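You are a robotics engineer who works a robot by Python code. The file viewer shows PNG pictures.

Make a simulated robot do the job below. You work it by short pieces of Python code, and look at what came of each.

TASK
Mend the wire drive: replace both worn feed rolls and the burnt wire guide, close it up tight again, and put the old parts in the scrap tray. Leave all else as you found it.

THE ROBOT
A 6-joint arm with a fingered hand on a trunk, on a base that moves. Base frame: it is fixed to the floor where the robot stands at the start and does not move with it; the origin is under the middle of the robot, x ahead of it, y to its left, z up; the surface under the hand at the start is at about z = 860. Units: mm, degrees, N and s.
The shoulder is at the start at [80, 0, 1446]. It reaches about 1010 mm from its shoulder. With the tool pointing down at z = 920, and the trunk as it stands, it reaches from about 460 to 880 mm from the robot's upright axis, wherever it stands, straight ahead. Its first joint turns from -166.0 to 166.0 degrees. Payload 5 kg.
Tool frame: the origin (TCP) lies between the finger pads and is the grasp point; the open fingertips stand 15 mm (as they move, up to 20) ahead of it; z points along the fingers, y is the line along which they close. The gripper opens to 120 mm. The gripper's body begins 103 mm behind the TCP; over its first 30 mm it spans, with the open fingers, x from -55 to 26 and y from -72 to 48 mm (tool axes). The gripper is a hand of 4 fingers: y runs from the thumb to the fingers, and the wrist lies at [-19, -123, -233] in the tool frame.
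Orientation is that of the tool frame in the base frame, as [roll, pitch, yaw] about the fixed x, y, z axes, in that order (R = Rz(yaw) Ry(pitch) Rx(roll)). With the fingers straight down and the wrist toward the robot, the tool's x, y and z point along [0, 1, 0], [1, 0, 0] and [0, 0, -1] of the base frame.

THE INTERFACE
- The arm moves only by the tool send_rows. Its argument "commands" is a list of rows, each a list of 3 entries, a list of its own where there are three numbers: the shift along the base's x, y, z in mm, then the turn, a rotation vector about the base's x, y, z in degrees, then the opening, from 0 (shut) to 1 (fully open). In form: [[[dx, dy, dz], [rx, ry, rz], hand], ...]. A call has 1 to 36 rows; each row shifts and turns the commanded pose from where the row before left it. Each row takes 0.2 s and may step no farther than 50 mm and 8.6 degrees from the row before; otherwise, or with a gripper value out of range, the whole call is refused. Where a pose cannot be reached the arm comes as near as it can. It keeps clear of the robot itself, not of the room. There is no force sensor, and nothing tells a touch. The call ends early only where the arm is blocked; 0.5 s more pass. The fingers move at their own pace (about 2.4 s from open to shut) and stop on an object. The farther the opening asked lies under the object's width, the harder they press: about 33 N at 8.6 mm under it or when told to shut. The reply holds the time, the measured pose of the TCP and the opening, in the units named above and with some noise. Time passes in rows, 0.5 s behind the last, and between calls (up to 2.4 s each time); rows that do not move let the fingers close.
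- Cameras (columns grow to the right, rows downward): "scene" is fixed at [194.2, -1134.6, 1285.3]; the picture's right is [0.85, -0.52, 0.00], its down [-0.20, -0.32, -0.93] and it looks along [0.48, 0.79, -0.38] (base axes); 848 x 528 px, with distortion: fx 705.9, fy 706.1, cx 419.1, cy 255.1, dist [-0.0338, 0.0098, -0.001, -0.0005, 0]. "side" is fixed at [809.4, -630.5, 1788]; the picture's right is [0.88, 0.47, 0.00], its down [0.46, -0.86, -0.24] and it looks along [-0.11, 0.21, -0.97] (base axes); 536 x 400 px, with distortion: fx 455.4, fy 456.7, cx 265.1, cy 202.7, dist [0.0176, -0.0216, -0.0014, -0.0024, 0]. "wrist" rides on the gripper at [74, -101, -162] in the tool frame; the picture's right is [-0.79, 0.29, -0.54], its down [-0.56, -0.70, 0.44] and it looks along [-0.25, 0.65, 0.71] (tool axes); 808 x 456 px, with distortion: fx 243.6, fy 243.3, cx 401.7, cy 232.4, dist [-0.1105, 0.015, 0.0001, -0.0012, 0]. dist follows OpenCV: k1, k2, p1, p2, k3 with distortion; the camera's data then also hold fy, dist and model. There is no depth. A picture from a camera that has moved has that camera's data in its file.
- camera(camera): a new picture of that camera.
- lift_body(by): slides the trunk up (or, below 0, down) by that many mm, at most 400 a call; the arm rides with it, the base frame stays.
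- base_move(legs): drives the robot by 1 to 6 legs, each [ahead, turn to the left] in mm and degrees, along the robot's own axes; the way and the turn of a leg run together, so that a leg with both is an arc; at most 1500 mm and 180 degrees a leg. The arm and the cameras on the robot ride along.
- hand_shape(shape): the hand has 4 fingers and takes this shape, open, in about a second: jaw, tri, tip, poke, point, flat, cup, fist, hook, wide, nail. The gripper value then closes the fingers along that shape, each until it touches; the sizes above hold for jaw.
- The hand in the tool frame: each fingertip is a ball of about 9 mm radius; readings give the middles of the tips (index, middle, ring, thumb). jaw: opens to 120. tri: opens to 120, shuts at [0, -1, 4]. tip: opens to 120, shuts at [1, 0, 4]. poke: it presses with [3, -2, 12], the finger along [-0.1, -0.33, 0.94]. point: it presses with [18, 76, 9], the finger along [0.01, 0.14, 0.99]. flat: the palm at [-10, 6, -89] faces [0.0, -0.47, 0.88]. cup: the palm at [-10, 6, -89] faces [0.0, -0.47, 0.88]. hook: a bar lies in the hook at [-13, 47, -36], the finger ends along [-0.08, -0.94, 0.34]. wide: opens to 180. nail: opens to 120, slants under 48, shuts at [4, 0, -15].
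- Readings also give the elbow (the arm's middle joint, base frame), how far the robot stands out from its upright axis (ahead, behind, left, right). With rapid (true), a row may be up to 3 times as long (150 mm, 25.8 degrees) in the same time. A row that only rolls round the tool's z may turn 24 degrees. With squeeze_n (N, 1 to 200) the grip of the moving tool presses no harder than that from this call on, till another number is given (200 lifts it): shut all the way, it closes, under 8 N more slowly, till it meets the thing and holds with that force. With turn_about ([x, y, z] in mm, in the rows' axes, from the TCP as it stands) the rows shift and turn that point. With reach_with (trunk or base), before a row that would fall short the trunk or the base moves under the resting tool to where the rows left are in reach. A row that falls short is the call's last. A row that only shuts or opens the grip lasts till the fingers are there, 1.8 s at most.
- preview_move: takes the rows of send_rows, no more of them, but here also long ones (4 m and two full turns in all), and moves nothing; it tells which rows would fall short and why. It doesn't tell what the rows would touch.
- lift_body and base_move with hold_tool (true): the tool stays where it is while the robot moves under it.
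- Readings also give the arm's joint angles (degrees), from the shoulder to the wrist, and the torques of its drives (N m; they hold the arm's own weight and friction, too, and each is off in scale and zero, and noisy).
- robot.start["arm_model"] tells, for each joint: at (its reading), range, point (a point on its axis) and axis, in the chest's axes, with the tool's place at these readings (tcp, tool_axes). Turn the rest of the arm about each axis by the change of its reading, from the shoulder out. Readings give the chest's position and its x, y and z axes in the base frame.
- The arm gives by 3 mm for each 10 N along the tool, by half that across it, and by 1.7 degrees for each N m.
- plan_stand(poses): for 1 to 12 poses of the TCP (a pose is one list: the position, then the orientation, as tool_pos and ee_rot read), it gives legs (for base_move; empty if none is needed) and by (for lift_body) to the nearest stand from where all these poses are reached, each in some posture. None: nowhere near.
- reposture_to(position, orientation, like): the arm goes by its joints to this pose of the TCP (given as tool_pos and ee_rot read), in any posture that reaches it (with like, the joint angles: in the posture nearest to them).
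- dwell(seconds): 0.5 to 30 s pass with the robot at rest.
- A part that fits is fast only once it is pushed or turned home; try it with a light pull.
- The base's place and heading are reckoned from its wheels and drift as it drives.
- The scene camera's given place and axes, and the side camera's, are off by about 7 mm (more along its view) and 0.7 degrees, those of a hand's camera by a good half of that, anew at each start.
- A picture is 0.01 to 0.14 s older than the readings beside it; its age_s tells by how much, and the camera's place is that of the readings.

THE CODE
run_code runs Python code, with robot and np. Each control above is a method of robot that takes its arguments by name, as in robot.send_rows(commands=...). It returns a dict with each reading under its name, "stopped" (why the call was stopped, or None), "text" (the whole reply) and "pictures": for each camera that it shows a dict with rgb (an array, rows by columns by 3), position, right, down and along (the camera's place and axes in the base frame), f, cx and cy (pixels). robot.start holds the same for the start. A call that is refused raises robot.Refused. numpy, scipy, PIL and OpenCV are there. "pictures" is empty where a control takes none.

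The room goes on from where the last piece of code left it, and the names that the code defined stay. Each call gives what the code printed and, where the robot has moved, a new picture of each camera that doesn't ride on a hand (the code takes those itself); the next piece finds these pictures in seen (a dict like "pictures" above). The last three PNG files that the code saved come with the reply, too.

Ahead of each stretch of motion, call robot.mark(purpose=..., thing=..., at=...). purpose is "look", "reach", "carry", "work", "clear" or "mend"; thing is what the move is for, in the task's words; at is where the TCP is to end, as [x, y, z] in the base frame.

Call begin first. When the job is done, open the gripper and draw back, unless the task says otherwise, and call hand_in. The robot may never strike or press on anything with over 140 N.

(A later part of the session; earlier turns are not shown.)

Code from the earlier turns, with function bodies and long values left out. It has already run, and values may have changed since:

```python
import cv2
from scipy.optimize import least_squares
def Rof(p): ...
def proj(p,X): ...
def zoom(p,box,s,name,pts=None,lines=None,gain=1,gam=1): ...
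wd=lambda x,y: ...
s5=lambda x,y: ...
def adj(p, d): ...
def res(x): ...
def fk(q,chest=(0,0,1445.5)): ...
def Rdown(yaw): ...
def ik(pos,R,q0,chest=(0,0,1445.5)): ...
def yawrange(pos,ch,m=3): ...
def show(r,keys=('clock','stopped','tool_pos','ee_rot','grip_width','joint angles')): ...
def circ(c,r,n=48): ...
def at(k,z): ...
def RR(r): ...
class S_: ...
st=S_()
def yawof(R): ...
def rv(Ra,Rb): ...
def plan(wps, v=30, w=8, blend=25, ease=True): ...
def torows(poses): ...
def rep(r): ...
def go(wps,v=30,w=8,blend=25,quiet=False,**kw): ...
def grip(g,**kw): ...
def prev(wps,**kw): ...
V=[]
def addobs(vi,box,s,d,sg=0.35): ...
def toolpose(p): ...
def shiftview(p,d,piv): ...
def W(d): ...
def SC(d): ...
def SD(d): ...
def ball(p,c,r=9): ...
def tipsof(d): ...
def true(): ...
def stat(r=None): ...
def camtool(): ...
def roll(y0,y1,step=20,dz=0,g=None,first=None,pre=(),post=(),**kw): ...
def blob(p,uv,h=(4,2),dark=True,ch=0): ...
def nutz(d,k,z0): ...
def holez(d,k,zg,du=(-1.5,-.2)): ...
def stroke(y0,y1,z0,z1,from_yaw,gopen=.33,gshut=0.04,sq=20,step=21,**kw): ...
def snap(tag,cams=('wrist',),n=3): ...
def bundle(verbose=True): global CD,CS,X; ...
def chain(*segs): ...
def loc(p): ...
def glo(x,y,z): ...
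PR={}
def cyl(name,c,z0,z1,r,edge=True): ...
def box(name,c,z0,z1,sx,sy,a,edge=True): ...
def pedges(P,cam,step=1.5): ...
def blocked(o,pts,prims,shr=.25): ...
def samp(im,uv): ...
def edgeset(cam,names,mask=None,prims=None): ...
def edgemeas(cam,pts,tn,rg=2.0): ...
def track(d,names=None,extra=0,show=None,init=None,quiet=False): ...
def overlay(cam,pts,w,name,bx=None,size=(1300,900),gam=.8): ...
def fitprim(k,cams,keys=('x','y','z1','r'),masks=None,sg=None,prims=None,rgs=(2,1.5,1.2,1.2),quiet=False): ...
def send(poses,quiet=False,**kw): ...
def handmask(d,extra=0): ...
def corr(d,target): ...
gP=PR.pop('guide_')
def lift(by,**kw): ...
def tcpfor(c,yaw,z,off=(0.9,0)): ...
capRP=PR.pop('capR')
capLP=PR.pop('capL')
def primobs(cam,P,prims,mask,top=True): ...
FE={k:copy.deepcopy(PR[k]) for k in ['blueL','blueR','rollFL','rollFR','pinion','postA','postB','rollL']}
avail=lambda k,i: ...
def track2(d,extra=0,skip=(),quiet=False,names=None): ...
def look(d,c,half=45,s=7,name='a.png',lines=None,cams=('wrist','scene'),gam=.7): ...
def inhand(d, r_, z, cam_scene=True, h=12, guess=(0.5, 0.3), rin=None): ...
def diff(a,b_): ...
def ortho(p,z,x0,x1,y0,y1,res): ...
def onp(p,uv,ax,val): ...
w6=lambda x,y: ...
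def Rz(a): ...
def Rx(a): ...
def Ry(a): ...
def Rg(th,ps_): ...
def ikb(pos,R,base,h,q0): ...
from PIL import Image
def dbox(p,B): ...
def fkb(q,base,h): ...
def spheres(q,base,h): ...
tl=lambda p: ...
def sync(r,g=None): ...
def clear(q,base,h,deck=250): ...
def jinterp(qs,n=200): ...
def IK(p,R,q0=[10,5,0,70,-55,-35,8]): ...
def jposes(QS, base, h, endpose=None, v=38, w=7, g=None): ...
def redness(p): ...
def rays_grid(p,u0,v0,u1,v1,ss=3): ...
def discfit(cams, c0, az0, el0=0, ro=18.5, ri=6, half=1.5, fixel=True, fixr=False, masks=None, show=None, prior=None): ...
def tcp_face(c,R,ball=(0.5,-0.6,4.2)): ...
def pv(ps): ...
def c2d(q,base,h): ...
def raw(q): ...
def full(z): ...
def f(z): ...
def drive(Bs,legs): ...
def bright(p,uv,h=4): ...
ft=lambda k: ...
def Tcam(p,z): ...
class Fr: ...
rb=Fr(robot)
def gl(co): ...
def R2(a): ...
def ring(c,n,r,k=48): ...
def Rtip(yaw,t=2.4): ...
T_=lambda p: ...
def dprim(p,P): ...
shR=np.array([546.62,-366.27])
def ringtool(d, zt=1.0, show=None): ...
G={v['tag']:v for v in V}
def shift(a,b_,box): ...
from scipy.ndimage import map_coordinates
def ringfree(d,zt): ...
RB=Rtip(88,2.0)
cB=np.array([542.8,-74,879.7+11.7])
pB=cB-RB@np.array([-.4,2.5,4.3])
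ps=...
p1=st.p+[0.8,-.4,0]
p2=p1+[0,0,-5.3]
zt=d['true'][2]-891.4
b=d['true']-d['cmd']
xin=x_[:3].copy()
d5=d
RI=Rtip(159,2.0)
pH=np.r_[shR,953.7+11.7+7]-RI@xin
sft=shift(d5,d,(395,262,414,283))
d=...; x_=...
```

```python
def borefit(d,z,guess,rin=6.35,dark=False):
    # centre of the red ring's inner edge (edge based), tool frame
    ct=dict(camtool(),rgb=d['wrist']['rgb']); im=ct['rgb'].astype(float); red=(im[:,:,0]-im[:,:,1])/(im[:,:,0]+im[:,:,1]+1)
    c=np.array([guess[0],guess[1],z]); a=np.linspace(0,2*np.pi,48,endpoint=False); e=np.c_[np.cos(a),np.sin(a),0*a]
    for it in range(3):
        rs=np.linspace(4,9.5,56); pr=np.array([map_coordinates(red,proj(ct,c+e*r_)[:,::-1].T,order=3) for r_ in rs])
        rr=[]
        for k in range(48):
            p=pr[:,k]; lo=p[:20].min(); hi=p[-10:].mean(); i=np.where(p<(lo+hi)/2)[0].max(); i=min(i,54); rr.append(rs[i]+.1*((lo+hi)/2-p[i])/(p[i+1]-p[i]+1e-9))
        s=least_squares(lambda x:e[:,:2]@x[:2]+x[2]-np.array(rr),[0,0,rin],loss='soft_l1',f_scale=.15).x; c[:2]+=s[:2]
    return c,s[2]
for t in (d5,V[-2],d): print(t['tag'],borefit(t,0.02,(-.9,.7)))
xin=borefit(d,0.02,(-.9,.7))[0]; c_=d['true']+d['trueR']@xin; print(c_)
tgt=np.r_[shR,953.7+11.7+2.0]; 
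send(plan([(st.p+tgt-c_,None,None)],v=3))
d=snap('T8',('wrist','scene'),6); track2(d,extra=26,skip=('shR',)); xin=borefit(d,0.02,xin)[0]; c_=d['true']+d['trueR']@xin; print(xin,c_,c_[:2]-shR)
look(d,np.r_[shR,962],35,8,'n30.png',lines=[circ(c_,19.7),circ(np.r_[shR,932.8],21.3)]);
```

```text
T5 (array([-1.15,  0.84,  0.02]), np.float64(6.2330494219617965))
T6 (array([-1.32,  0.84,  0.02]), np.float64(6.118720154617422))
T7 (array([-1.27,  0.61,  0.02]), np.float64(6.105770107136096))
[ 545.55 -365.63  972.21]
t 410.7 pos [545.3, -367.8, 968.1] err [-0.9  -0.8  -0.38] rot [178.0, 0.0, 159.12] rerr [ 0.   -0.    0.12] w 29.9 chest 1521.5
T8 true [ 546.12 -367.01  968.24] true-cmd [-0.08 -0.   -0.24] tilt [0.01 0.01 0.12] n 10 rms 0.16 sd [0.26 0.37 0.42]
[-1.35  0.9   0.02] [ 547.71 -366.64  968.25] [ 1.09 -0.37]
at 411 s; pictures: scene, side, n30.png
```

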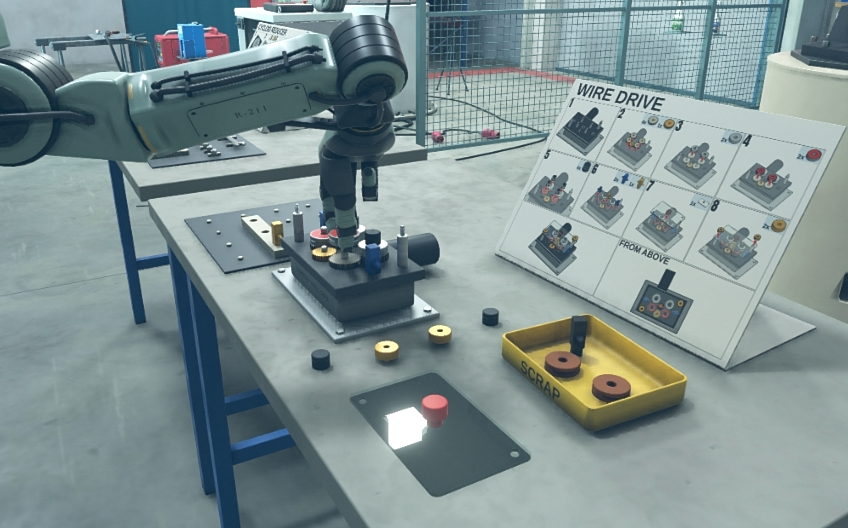

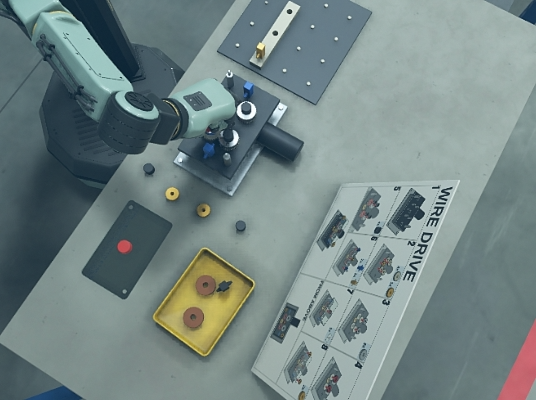

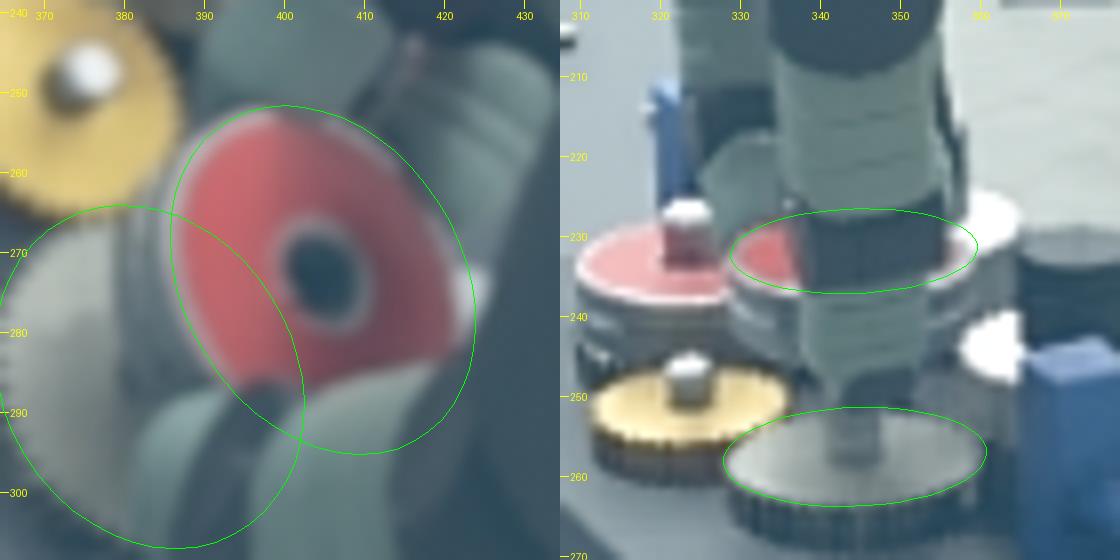

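```python
p0=st.p+[-.35,.1,0]
rb.mark('work','new feed roll',np.r_[p0[:2],946])
send([(p0+[0,0,-1.5*i],RI,0.) for i in range(1,7)])
d=snap('T9',('wrist','scene'),6); track2(d,extra=26,skip=('shR',)); xin2=borefit(d,0.02,xin)[0]; c_=d['true']+d['trueR']@xin2; print(xin2,c_,c_[:2]-shR)
look(d,np.r_[shR,955],35,8,'n31.png',lines=[circ(c_,19.7)]);
```

```text
t 412.1 pos [544.6, -367.39, 957.7] err [-1.25 -0.49 -1.78] rot [178.0, 0.0, 159.12] rerr [ 0.   -0.    0.12] w 29.7 chest 1521.5
T9 true [ 546.07 -366.61  958.59] true-cmd [ 0.22  0.29 -0.89] tilt [-0.03 -0.    0.17] n 13 rms 0.28 sd [0.25 0.32 0.32]
[-0.68  0.2   0.02] [ 546.78 -366.67  958.58] [ 0.16 -0.4 ]
at 412 s; pictures: scene, side, n31.png
```

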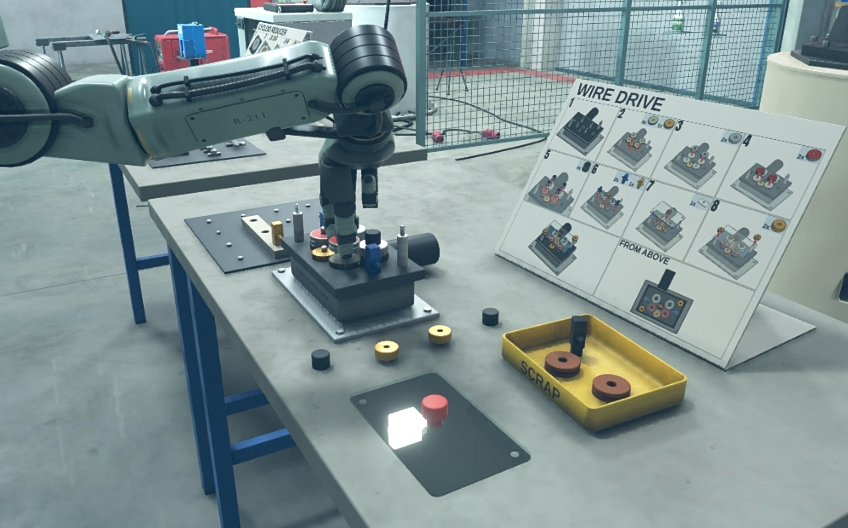

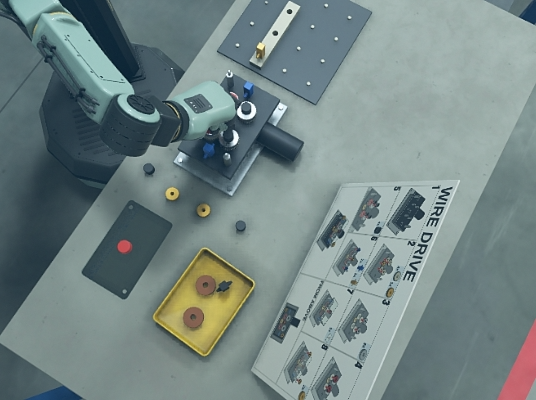

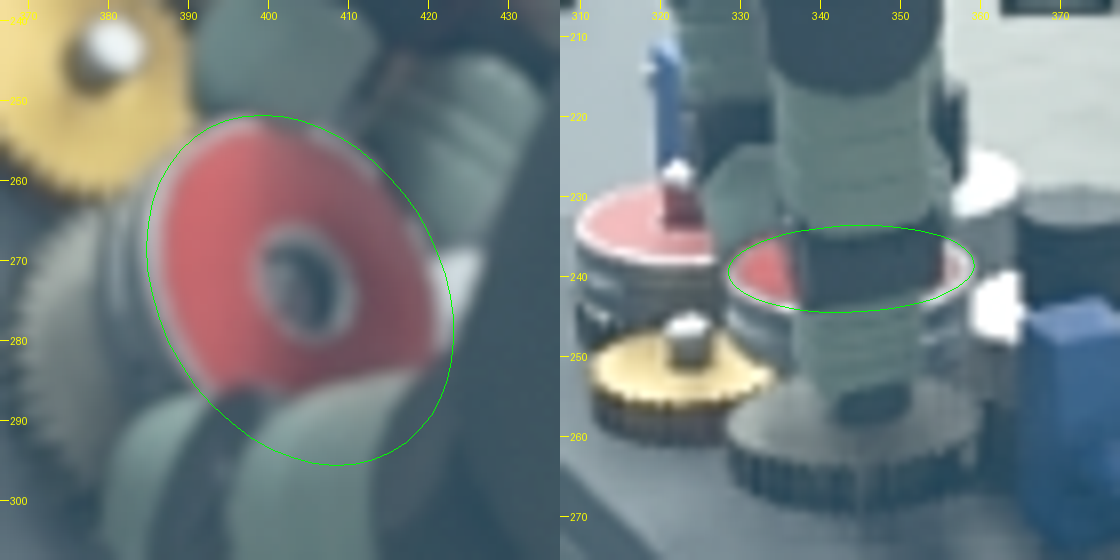

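```python
p0=st.p.copy(); dz=943.0-d['true'][2]
send([(p0+[0,0,dz*t],RI,0.) for t in (.2,.45,.7,.88,1)])
d=snap('T10',('wrist','scene'),6); track2(d,extra=26,skip=('shR',)); xin2=borefit(d,0.02,xin)[0]; c_=d['true']+d['trueR']@xin2; print(xin2,c_,c_[:2]-shR,st.last['fingertips'])
look(d,np.r_[shR,945],35,8,'n32.png',lines=[circ(np.r_[shR,944.3],19.7)]);
```

```text
t 413.3 pos [544.99, -368.0, 946.1] err [-0.86 -1.1   2.21] rot [177.8, 0.0, 159.12] rerr [ 0.19 -0.07  0.12] w 29.8 chest 1521.2
T10 true [ 545.94 -366.39  946.14] true-cmd [0.09 0.52 2.25] tilt [ 0.14 -0.05  0.11] n 10 rms 0.12 sd [0.24 0.29 0.29]
[-1.06  0.19  0.02] [ 547.   -366.59  946.13] [ 0.38 -0.32] [[11.9, 21.9, 5.7], [-10.6, 24.2, 4.0], [-33.1, -4.6, -78.0], [1.5, -25.9, 3.6]]
at 413 s; pictures: scene, side, n32.png
```

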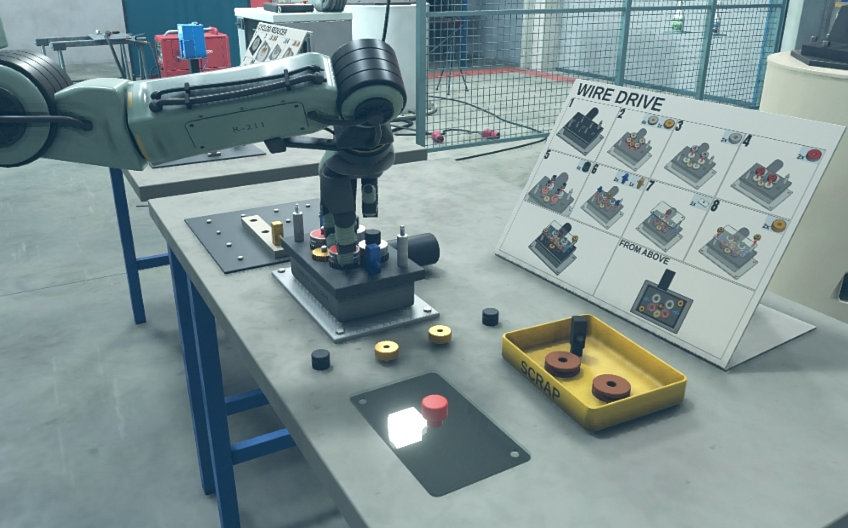

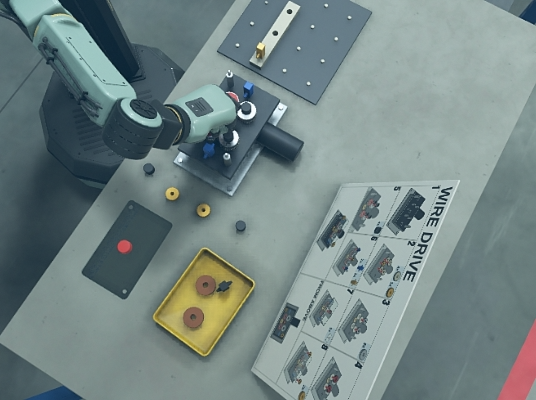

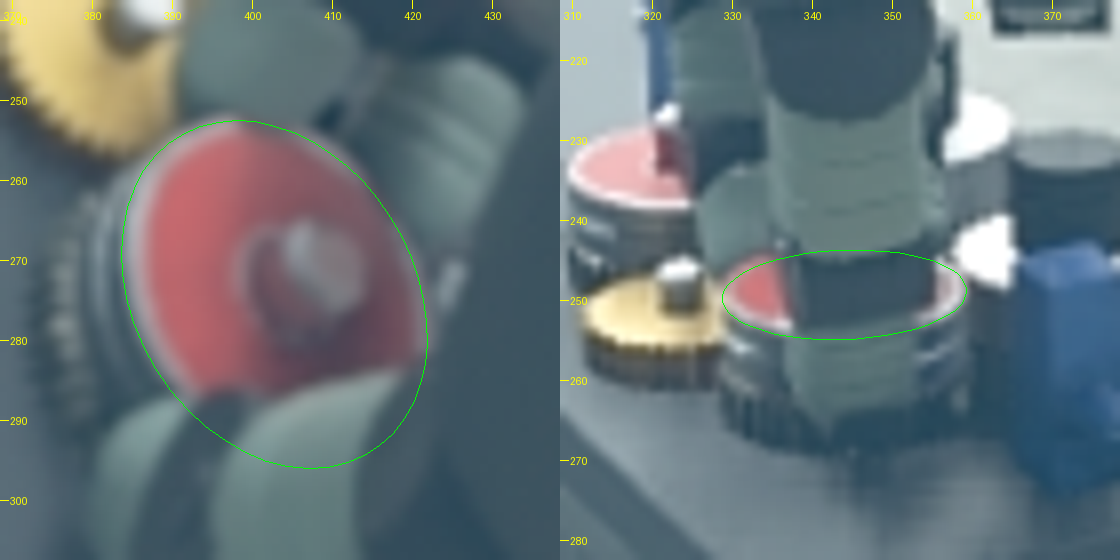

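```python
print(capRP,capLP,gP)
d=snap('caps',('scene','side'),8)
for k,c in (('pcR',(684,-503)),('pcL',(453,-487))):
    cyl(k,c,860.7,877.7,9.9)
    fitprim(k,[SC(d),SD(d)],keys=('x','y','z1','r'))
Image.fromarray(np.vstack([look(d,np.r_[PR[k]['c'],870],24,10,None,lines=[circ(np.r_[PR[k]['c'],PR[k]['z1']],PR[k]['r'])],cams=('scene','side')) for k in ('pcR','pcL')])).save('n33.png')
```

```text
{'t': 'c', 'c': array([ 546.6, -366.6]), 'z0': 945.5, 'z1': np.float64(961.7647754286365), 'r': 9.9, 'edge': True} {'t': 'c', 'c': array([ 549.45, -299.6 ]), 'z0': 945.5, 'z1': np.float64(962.0767382409467), 'r': 9.9, 'edge': True} {'t': 'b', 'c': array([ 568.06, -334.36]), 'z0': 924.4, 'z1': np.float64(960.3398813280816), 's': array([7., 7.]), 'a': np.float64(-0.04229129508633478), 'edge': True}
pcR {'x': 683.56, 'y': -501.73, 'z1': 877.23, 'r': 10.37} d [-0.44  1.27 -0.47  0.47] n [59, 59]
pcL {'x': 454.23, 'y': -485.14, 'z1': 876.89, 'r': 10.26} d [ 1.23  1.86 -0.81  0.36] n [57, 59]
at 413 s; pictures: n33.png
```

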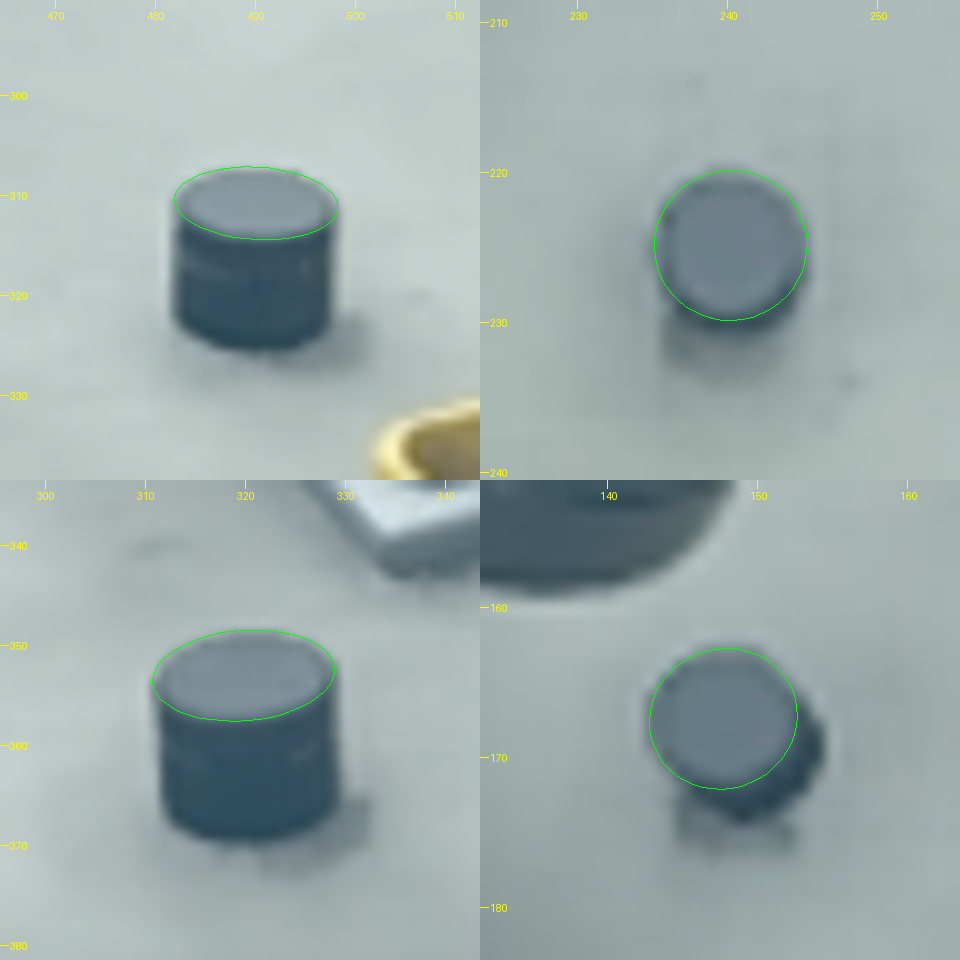

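```python
b=np.array([0.,.4,-.9])
rb.mark('clear','new feed roll',np.r_[shR,985])
p0=st.p.copy()
send([(p0+[0,0,2.5],RI,.36),(p0+[0,0,3.5],RI,.37),(p0+[0,0,9],RI,.37),(p0+[0,0,24],RI,.37),(p0+[0,0,40],RI,.35)])
d=snap('T11',('wrist','scene'),6); track2(d)
cyl('rollR',shR,932.8,944.3,19.8); fitprim('rollR',[d['cam'],SC(d)],keys=('z1',),masks=[handmask(d),None])
import copy; tmp=copy.deepcopy(PR); fitprim('rollL',[d['cam'],SC(d)],keys=('z1',),masks=[handmask(d),None],prims=tmp)
look(d,np.r_[shR,945],45,7,'n34.png',lines=[circ(np.r_[shR,944.3],19.7),circ(np.r_[PR['rollL']['c'],944.3],19.7)]);
```

```text
t 414.8 pos [546.2, -367.72, 985.0] err [ 0.35 -0.82  1.11] rot [178.0, 0.1, 159.22] rerr [-0.04 -0.09  0.22] w 40.9 chest 1522.4
T11 true [ 546.68 -366.68  984.43] true-cmd [0.83 0.22 0.54] tilt [-0.07 -0.08  0.13] n 15 rms 0.13 sd [0.21 0.22 0.33]
rollR {'z1': 944.29} d [-0.01] n [54, 76]
rollL {'z1': 944.38} d [-0.12] n [56, 82]
at 415 s; pictures: scene, side, n34.png
```

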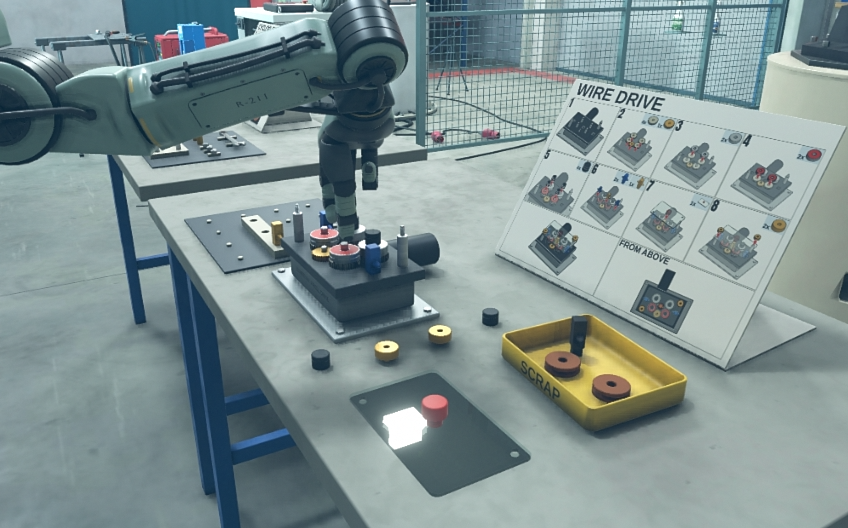

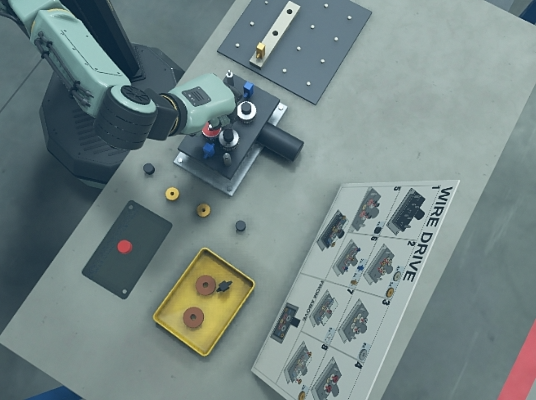

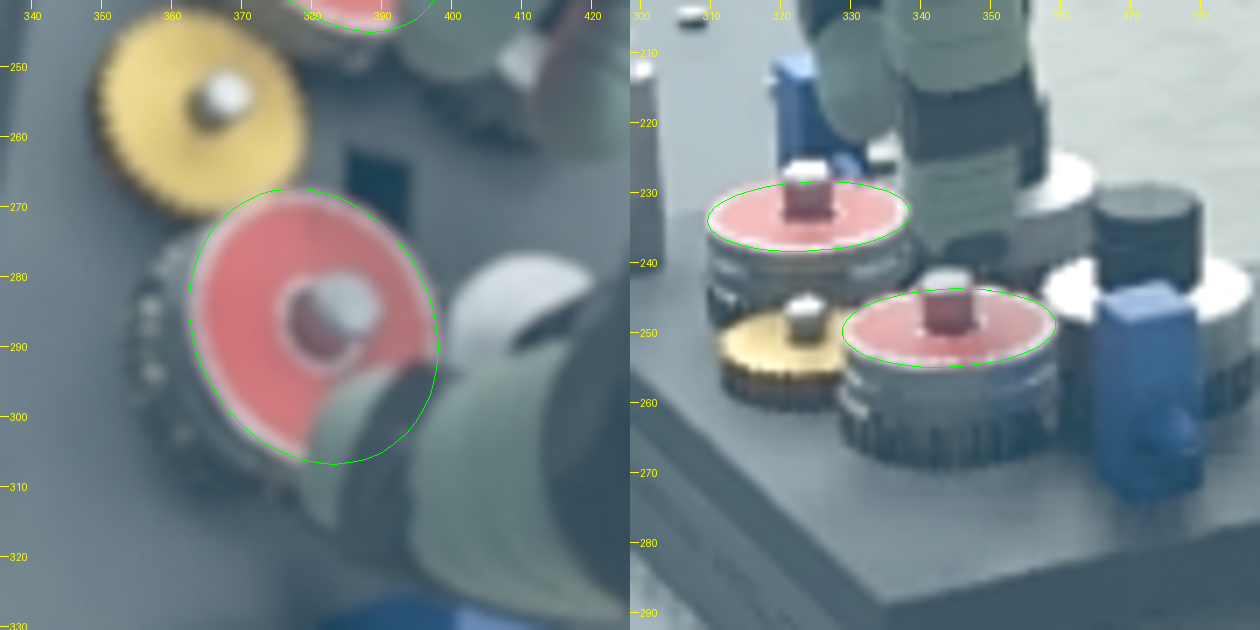

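```python
FE['rollR']=dict(PR['rollR']); b=np.array([.5,.3,0.])
RC=Rtip(150,1.8); cc=np.r_[PR['pcR']['c'],877.1]; pc=cc-RC@np.array([-.5,1.2,0.])
rb.mark('reach','right roll cap',pc)
go([((556,-378,1012),None,.33),((625,-445,1014),Rtip(154,1.8),.3),(np.r_[pc[:2]+[-4,4],960]-b,RC,.28),(pc+[0,0,25]-b,RC,.28),(pc+[0,0,2]-b,RC,.28)],v=30,blend=18)
d=snap('CR0',('wrist','scene','side'),5); track2(d); print(st.last['fingertips'])
look(d,cc,40,7,'n35.png',lines=[circ(cc,10)]);
```

```text
Traceback (most recent call last):
  File "code138", line 4, in <module>
    go([((556,-378,1012),None,.33),((625,-445,1014),Rtip(154,1.8),.3),(np.r_[pc[:2]+[-4,4],960]-b,RC,.28),(pc+[0,0,25]-b,RC,.28),(pc+[0,0,2]-b,RC,.28)],v=30,blend=18)
    ~~^^^^^^^^^^^^^^^^^^^^^^^^^^^^^^^^^^^^^^^^^^^^^^^^^^^^^^^^^^^^^^^^^^^^^^^^^^^^^^^^^^^^^^^^^^^^^^^^^^^^^^^^^^^^^^^^^^^^^^^^^^^^^^^^^^^^^^^^^^^^^^^^^^^^^^^^^^^^^^^^
  File "code12", line 51, in go
    def go(wps,v=30,w=8,blend=25,quiet=False,**kw): return send(plan(wps,v,w,blend),quiet,**kw)
                                                           ~~~~^^^^^^^^^^^^^^^^^^^^^^^^^^^^^^^^
RuntimeError: NOT SENT: would fall short: row 8, 9, 10, 11, 12 (row 8: the arm is stretched; short by 4.0 mm and 0.0 degrees; the last pose is in reach with the trunk moved by -150.0 mm; with reach_with the robot looks for a place from which the rows are in reach)
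fingertips at the last pose, as now bent (base frame): [[694.0, -456.0, 874.0], [714.0, -467.0, 874.0], [714.0, -513.0, 945.0], [675.0, -515.0, 875.0]]
at 415 s; pictures: scene, side
```

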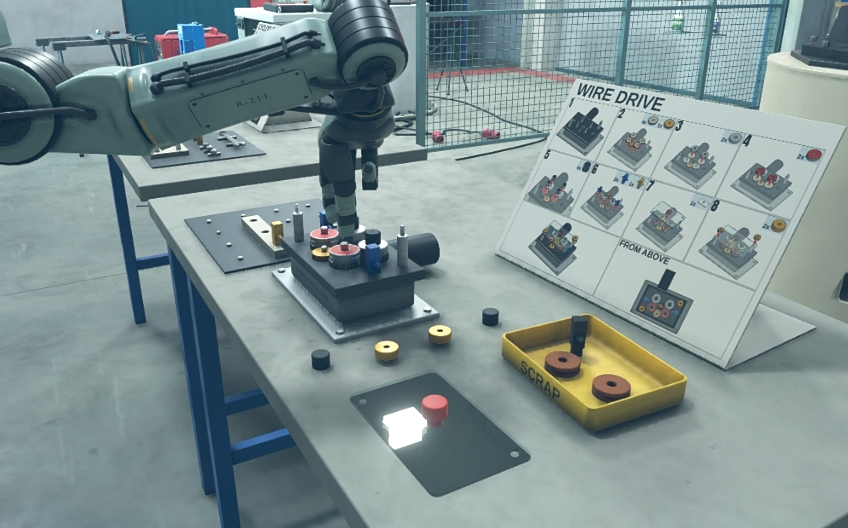

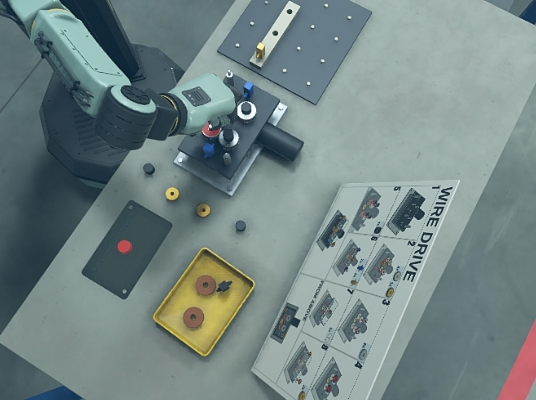

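```python
for yw in (110,100,90):
    RC=Rtip(yw,1.8); pc=cc-RC@np.array([-.5,1.2,0.])
    ps=plan([((556,-378,1012),Rtip(152,1.8),.33),((625,-445,1014),Rtip((152+yw)/2,1.8),.3),(np.r_[pc[:2]+[-4,4],960]-b,Rtip(yw+4,1.8),.28),(pc+[0,0,25]-b,RC,.28),(pc+[0,0,2]-b,RC,.28)],v=30,w=7.5,blend=18)
    t=pv(ps+[(pc+[0,0,-3],RC,.28)]); print(yw,t[:100])
    if t.startswith('every'): break
rb.mark('reach','right roll cap',pc)
send(ps)
d=snap('CR0',('wrist','scene','side'),5); track2(d); print(st.last['fingertips'],st.last['joint angles'])
look(d,cc,40,7,'n35.png',lines=[circ(cc,10)]);
```

```text
110 every row is in reach
fingertips at the last pose, as now bent (base frame): [[714.0, -465.0, 869.0]
t 417.6 pos [682.62, -500.32, 878.8] err [ 0.86  1.65 -0.26] rot [178.3, -0.1, 109.92] rerr [ 0.06  0.13 -0.08] w 33.1 chest 1522.4
CR0 true [ 682.95 -500.04  878.55] true-cmd [ 1.19  1.93 -0.51] tilt [ 0.03  0.25 -0.03] n 4 rms 0.39 sd [0.14 0.22 0.24]
[[11.0, 26.4, 4.7], [-10.7, 25.9, 5.4], [-32.1, -7.7, -64.8], [-0.4, -27.7, 4.1]] [-17.5, 40.1, 0.0, 34.6, 35.5, -52.2, -63.9]
at 418 s; pictures: scene, side, n35.png
```

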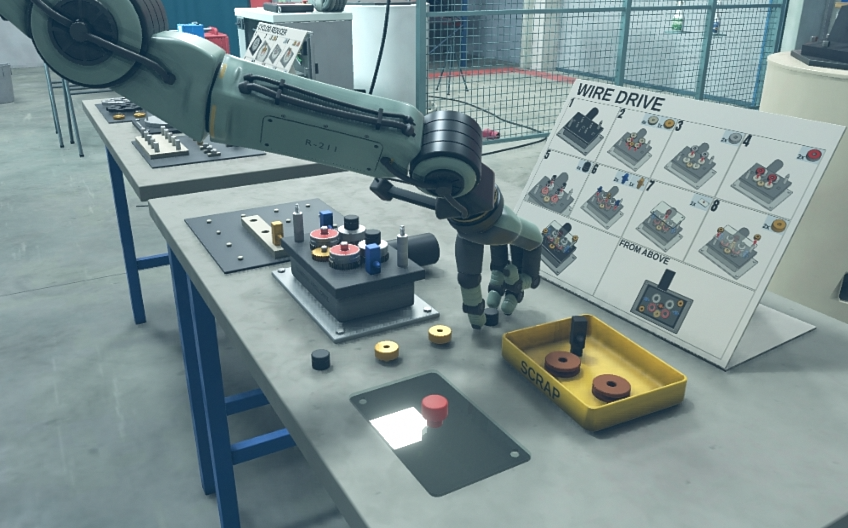

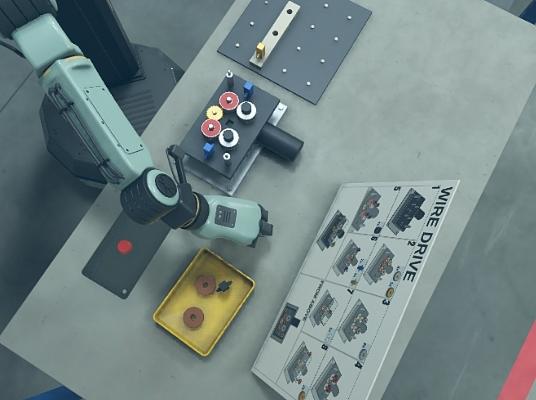

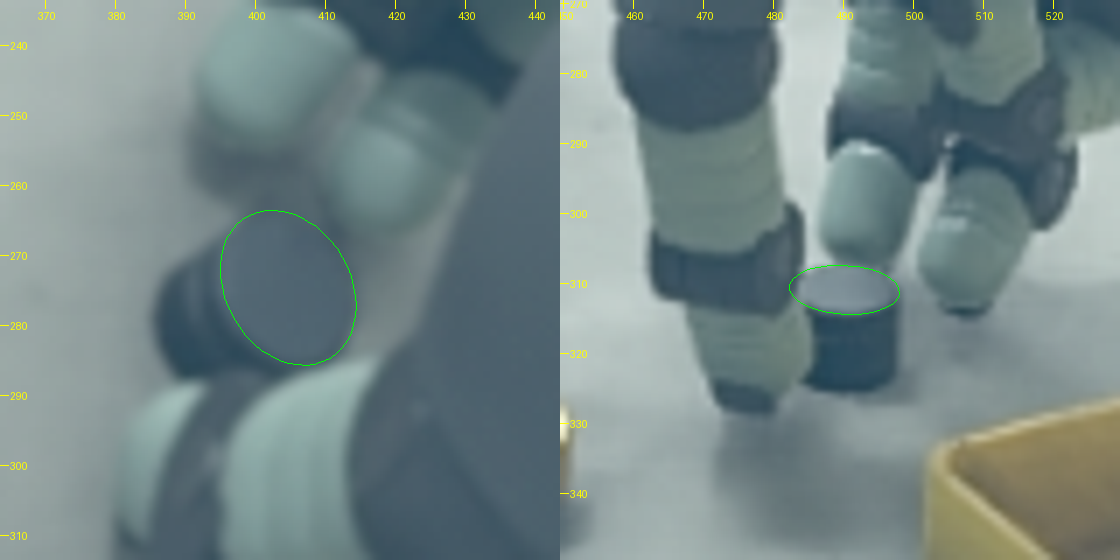

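```python
def capfit(d,z,guess=(-.5,1.2),r_=10.,show=None):
    # top face of a held cap, in the tool frame
    ct=dict(camtool(),rgb=d['wrist']['rgb']); f=np.array(d['r']['fingertips'],float); uv=proj(ct,f)
    m=np.zeros((456,808),np.uint8)
    cv2.fillPoly(m,[np.array([uv[3]+[-11,-8],uv[3]+[-3,-14],uv[3]+[10,-15],uv[3]+[24,-19],(424,265),(426,250),(470,240),(470,340),uv[3]+[-11,25]],np.int32)],1)
    c=np.array([guess[0],guess[1],z]); a=np.linspace(0,2*np.pi,72,endpoint=False); e=np.c_[np.cos(a),np.sin(a),0*a]; tn=np.c_[-np.sin(a),np.cos(a),0*a]
    for rg in (2,1.5,1.2):
        P_=c+r_*e; u=proj(ct,P_).round().astype(int); ok=m[u[:,1],u[:,0]]==0
        q,n,w=edgemeas(ct,P_[ok],tn[ok],rg)
        s=least_squares(lambda x:np.r_[((proj(ct,np.r_[x[:2],z]+x[2]*e[ok])-q)*n).sum(1)*w,(x[2]-r_)*3],np.r_[c[:2],r_],loss='soft_l1',f_scale=.3); c[:2]=s.x[:2]
    if show is not None: show.append(np.array(zoom(ct,(375,245,435,305),9,None,lines=[proj(ct,circ(c,r_))],gam=.6)))
    return c,s.x[2]
S=[]; print(capfit(d,d['true'][2]-877.1,(-1.5,0),show=S), d['trueR'].T@(cc-d['true']))
p1=corr(d,np.r_[pc[:2],876.6])
send([(p1,RC,.24),(p1,RC,0.)],squeeze_n=15)
d=snap('CR1',('wrist','scene'),5); track2(d); print(st.last['fingertips'])
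zc=d['true'][2]-877.1; xc=capfit(d,zc,show=S)[0]; print(xc)
Image.fromarray(np.hstack(S+[look(d,cc,30,9,None,cams=('scene',),lines=[circ(d['true']+d['trueR']@xc,10)])])).save('n36.png')
```

```text
(array([-1.63, -0.09,  1.45]), np.float64(10.337279743885611)) [-1.8  -0.05  1.45]
t 419.2 pos [680.14, -504.48, 877.4] err [-0.93 -0.88  0.29] rot [178.4, 0.2, 110.02] rerr [-0.26  0.12  0.02] w 15.5 chest 1522.4
few features 1
[[10.7, 14.7, 3.8], [-11.5, 14.2, 4.6], [-32.9, -8.5, -65.4], [0.1, -18.3, 2.8]]
[-0.04  0.34 -0.06]
at 419 s; pictures: scene, side, n36.png
```

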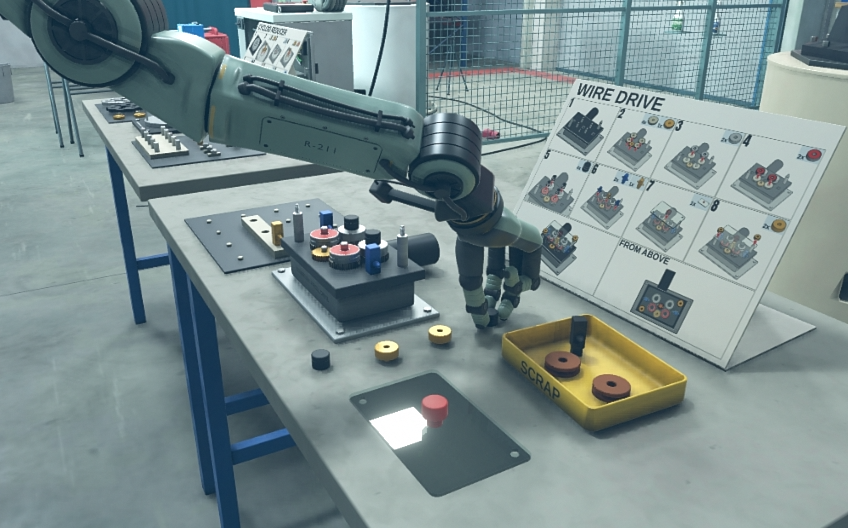

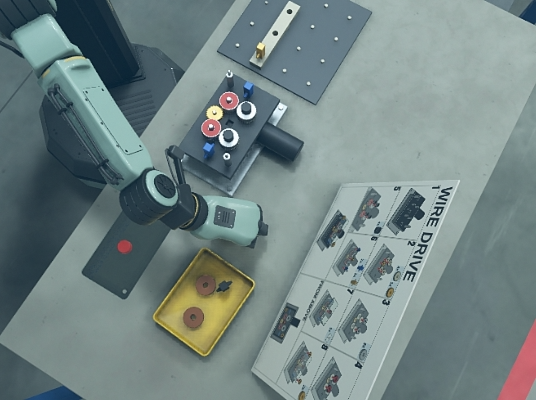

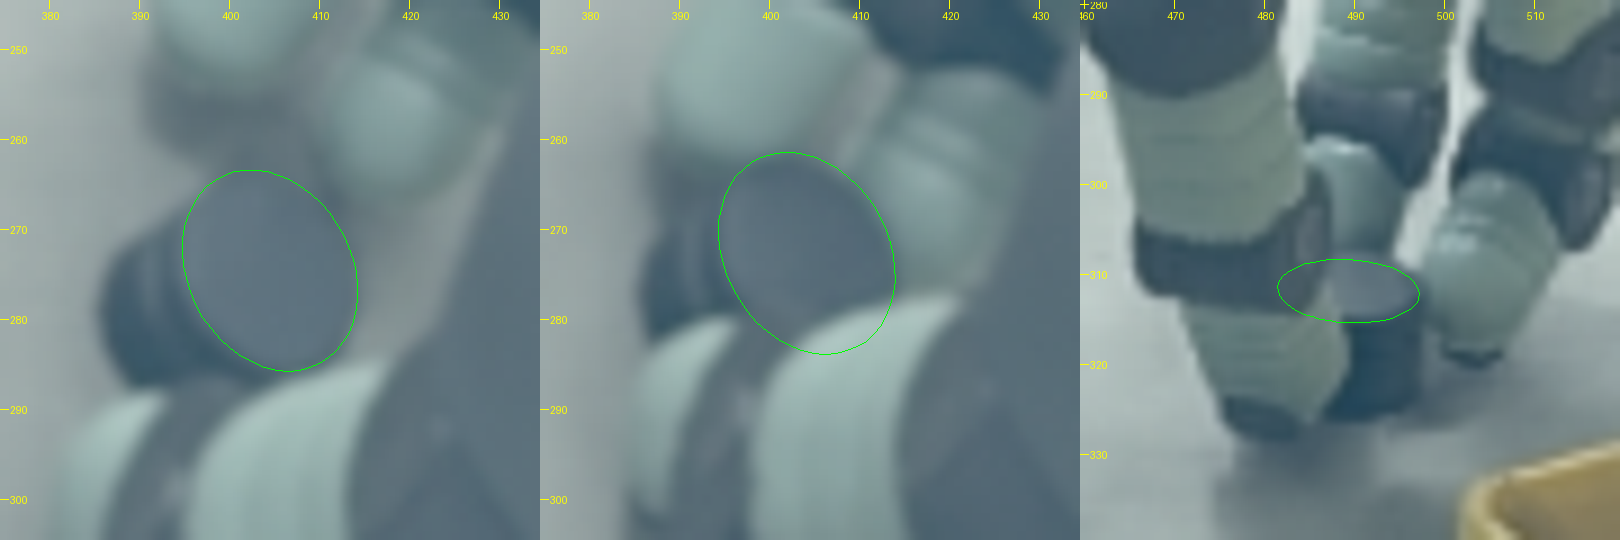

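```python
xc=capfit(d,-.4)[0]; b=np.array([.3,.4,-.5]); dC1=d
RC2=Rtip(156,1.8); pH=np.r_[shR,953.7+16.4+5]-RC2@xc
rb.mark('carry','right roll cap',np.r_[pH[:2],961.5])
go([(st.p+[0,0,30],None,None),(np.r_[st.p[:2]+[-8,8],985],Rtip(114,1.8),None),((625,-445,1016),Rtip(132,1.8),None),(pH+[4,-4,36]-b,Rtip(153,1.8),None),(pH+[0,0,14]-b,RC2,None),(pH-b,RC2,None)],v=28,w=7,blend=14)
d=snap('CR2',('wrist','scene'),6); track2(d,extra=16,skip=('shR',)); S=[]; xc2=capfit(d,xc[2],xc,show=S)[0]; c_=d['true']+d['trueR']@xc2; print(xc,xc2,c_,c_[:2]-shR)
Image.fromarray(np.hstack(S+[look(d,np.r_[shR,962],30,9,None,cams=('scene',),lines=[circ(c_,10),circ(c_-[0,0,16.4],10)])])).save('n37.png')
```

```text
t 422.2 pos [544.72, -366.59, 974.9] err [-1.64  0.18 -0.3 ] rot [178.5, 0.0, 155.82] rerr [-0.27  0.12 -0.18] w 14.3 chest 1522.4
CR2 true [ 546.08 -366.35  973.96] true-cmd [-0.28  0.43 -1.24] tilt [-0.28  0.03 -0.14] n 15 rms 0.14 sd [0.23 0.28 0.36]
[ 0.08  0.09 -0.4 ] [-0.73  1.19 -0.4 ] [ 547.23 -365.57  974.39] [0.61 0.7 ]
at 422 s; pictures: scene, side, n37.png
```

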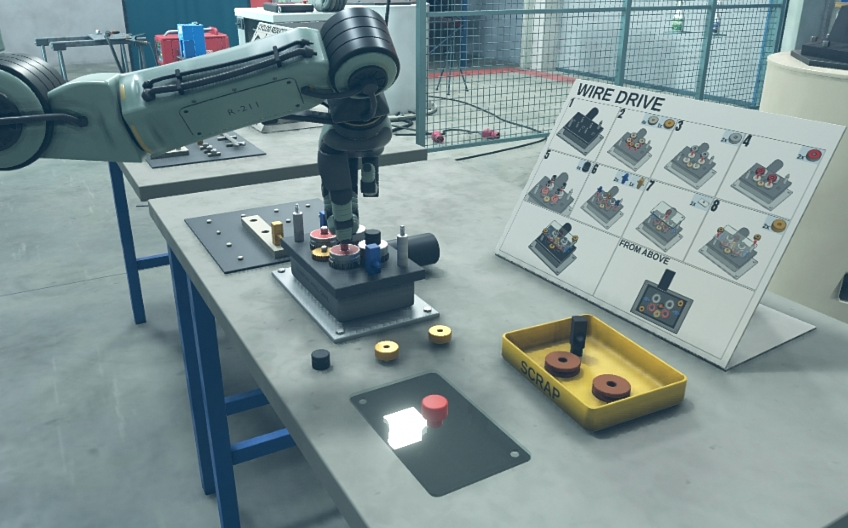

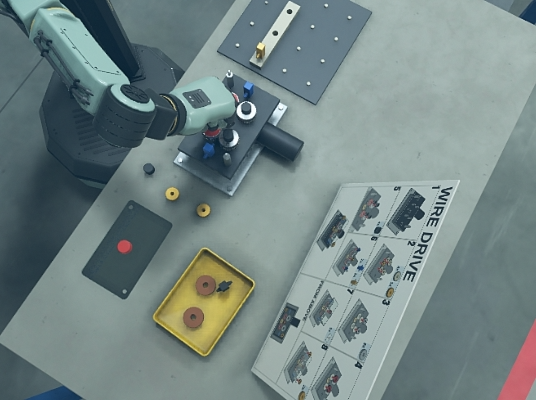

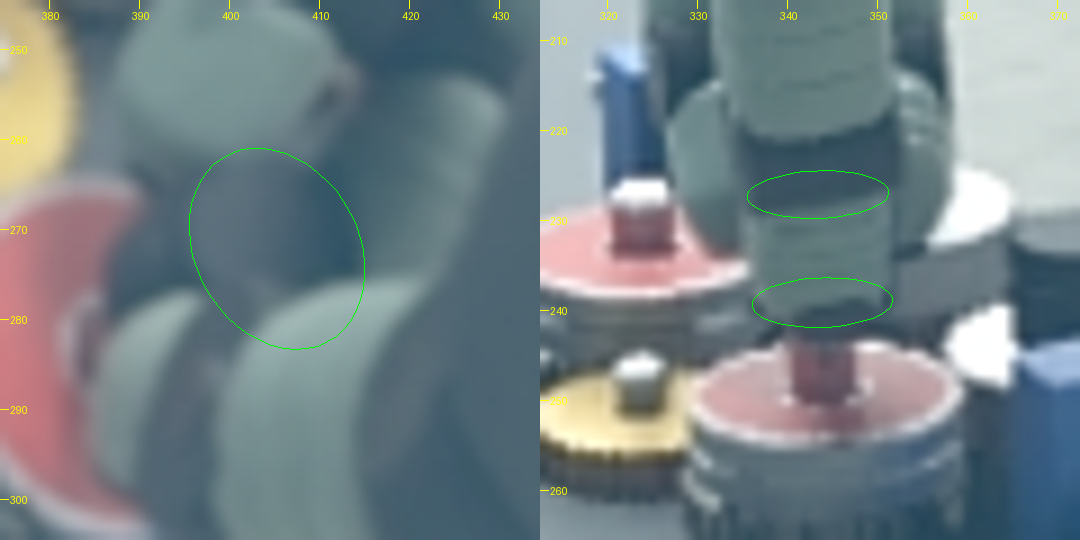

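```python
def capview(d,c,name=None):
    ct=d['cam']; im=ct['rgb'].astype(float); sub=im[250:300,378:425]; lo,hi=np.percentile(sub,1),np.percentile(sub,90)
    im=np.clip((im-lo)/(hi-lo),0,1)**.8*255
    return np.array(zoom(im.astype(np.uint8),(376,250,426,300),12,name,lines=[proj(ct,circ(c,10)),proj(ct,circ(c-[0,0,16.4],10))]))
Image.fromarray(np.hstack([capview(dC1,dC1['true']+dC1['trueR']@xc),capview(d,d['true']+d['trueR']@np.array([-.5,.9,-.4]))])).save('n38.png')
print(shift(dC1,d,(386,281,404,296)),st.last['fingertips'])
```

```text
[-0.09 -0.48] [[12.5, 11.7, 3.6], [-12.1, 13.7, 5.4], [-33.6, -5.2, -78.0], [-0.7, -16.2, 2.7]]
at 422 s; pictures: n38.png
```

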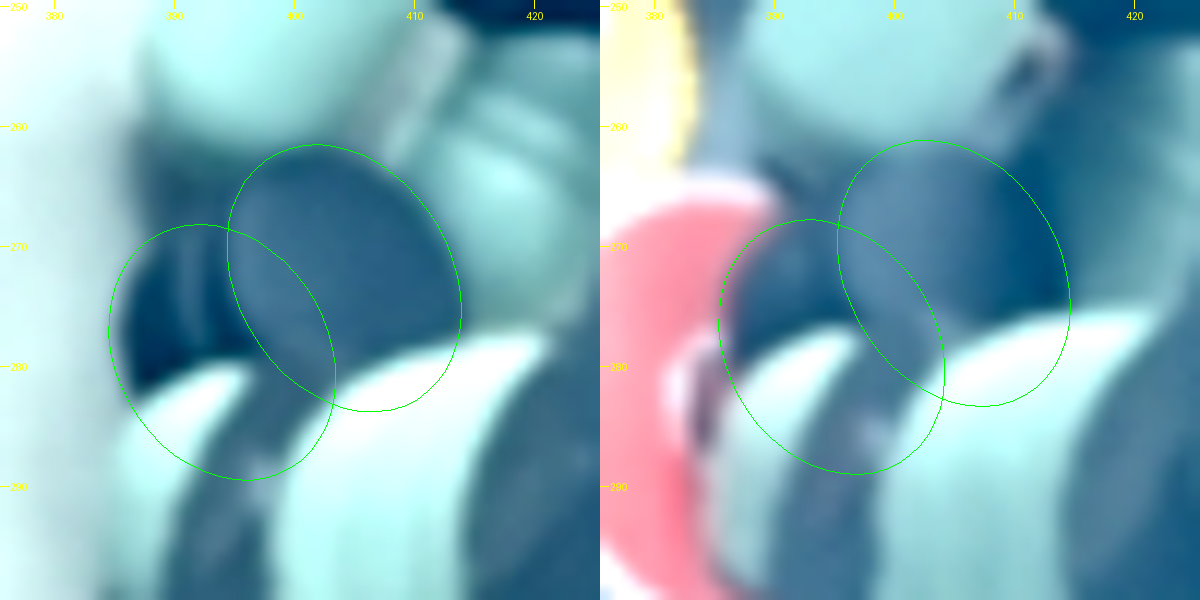

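```python
xc=np.array([-.5,.9,-.4]); p0=st.p+[-.35,-.55,0]
rb.mark('work','right roll cap',np.r_[p0[:2],961.5])
send([(p0+[0,0,-z],RC2,0.) for z in (1.5,3,4.5,6,7.5,9)])
d=snap('CR3',('wrist','scene'),6); track2(d,extra=16,skip=('shR',)); c_=d['true']+d['trueR']@xc; print(c_,c_[:2]-shR,capfit(d,xc[2],xc))
Image.fromarray(np.hstack([capview(d,c_),look(d,np.r_[shR,958],30,10,None,cams=('scene',),lines=[circ(c_,10),circ(c_-[0,0,16.4],10)])])).save('n39.png')
```

```text
t 423.9 pos [546.51, -367.33, 967.6] err [ 0.5  -0.01  1.4 ] rot [178.5, 0.1, 155.82] rerr [-0.31  0.03 -0.18] w 14.3 chest 1521.3
CR3 true [ 546.37 -366.3   968.17] true-cmd [0.36 1.02 1.97] tilt [-0.37 -0.04 -0.19] n 13 rms 0.11 sd [0.26 0.34 0.41]
[ 547.19 -365.69  968.59] [0.57 0.58] (array([-1.09,  1.53, -0.4 ]), np.float64(9.946918636197902))
at 424 s; pictures: scene, side, n39.png
```

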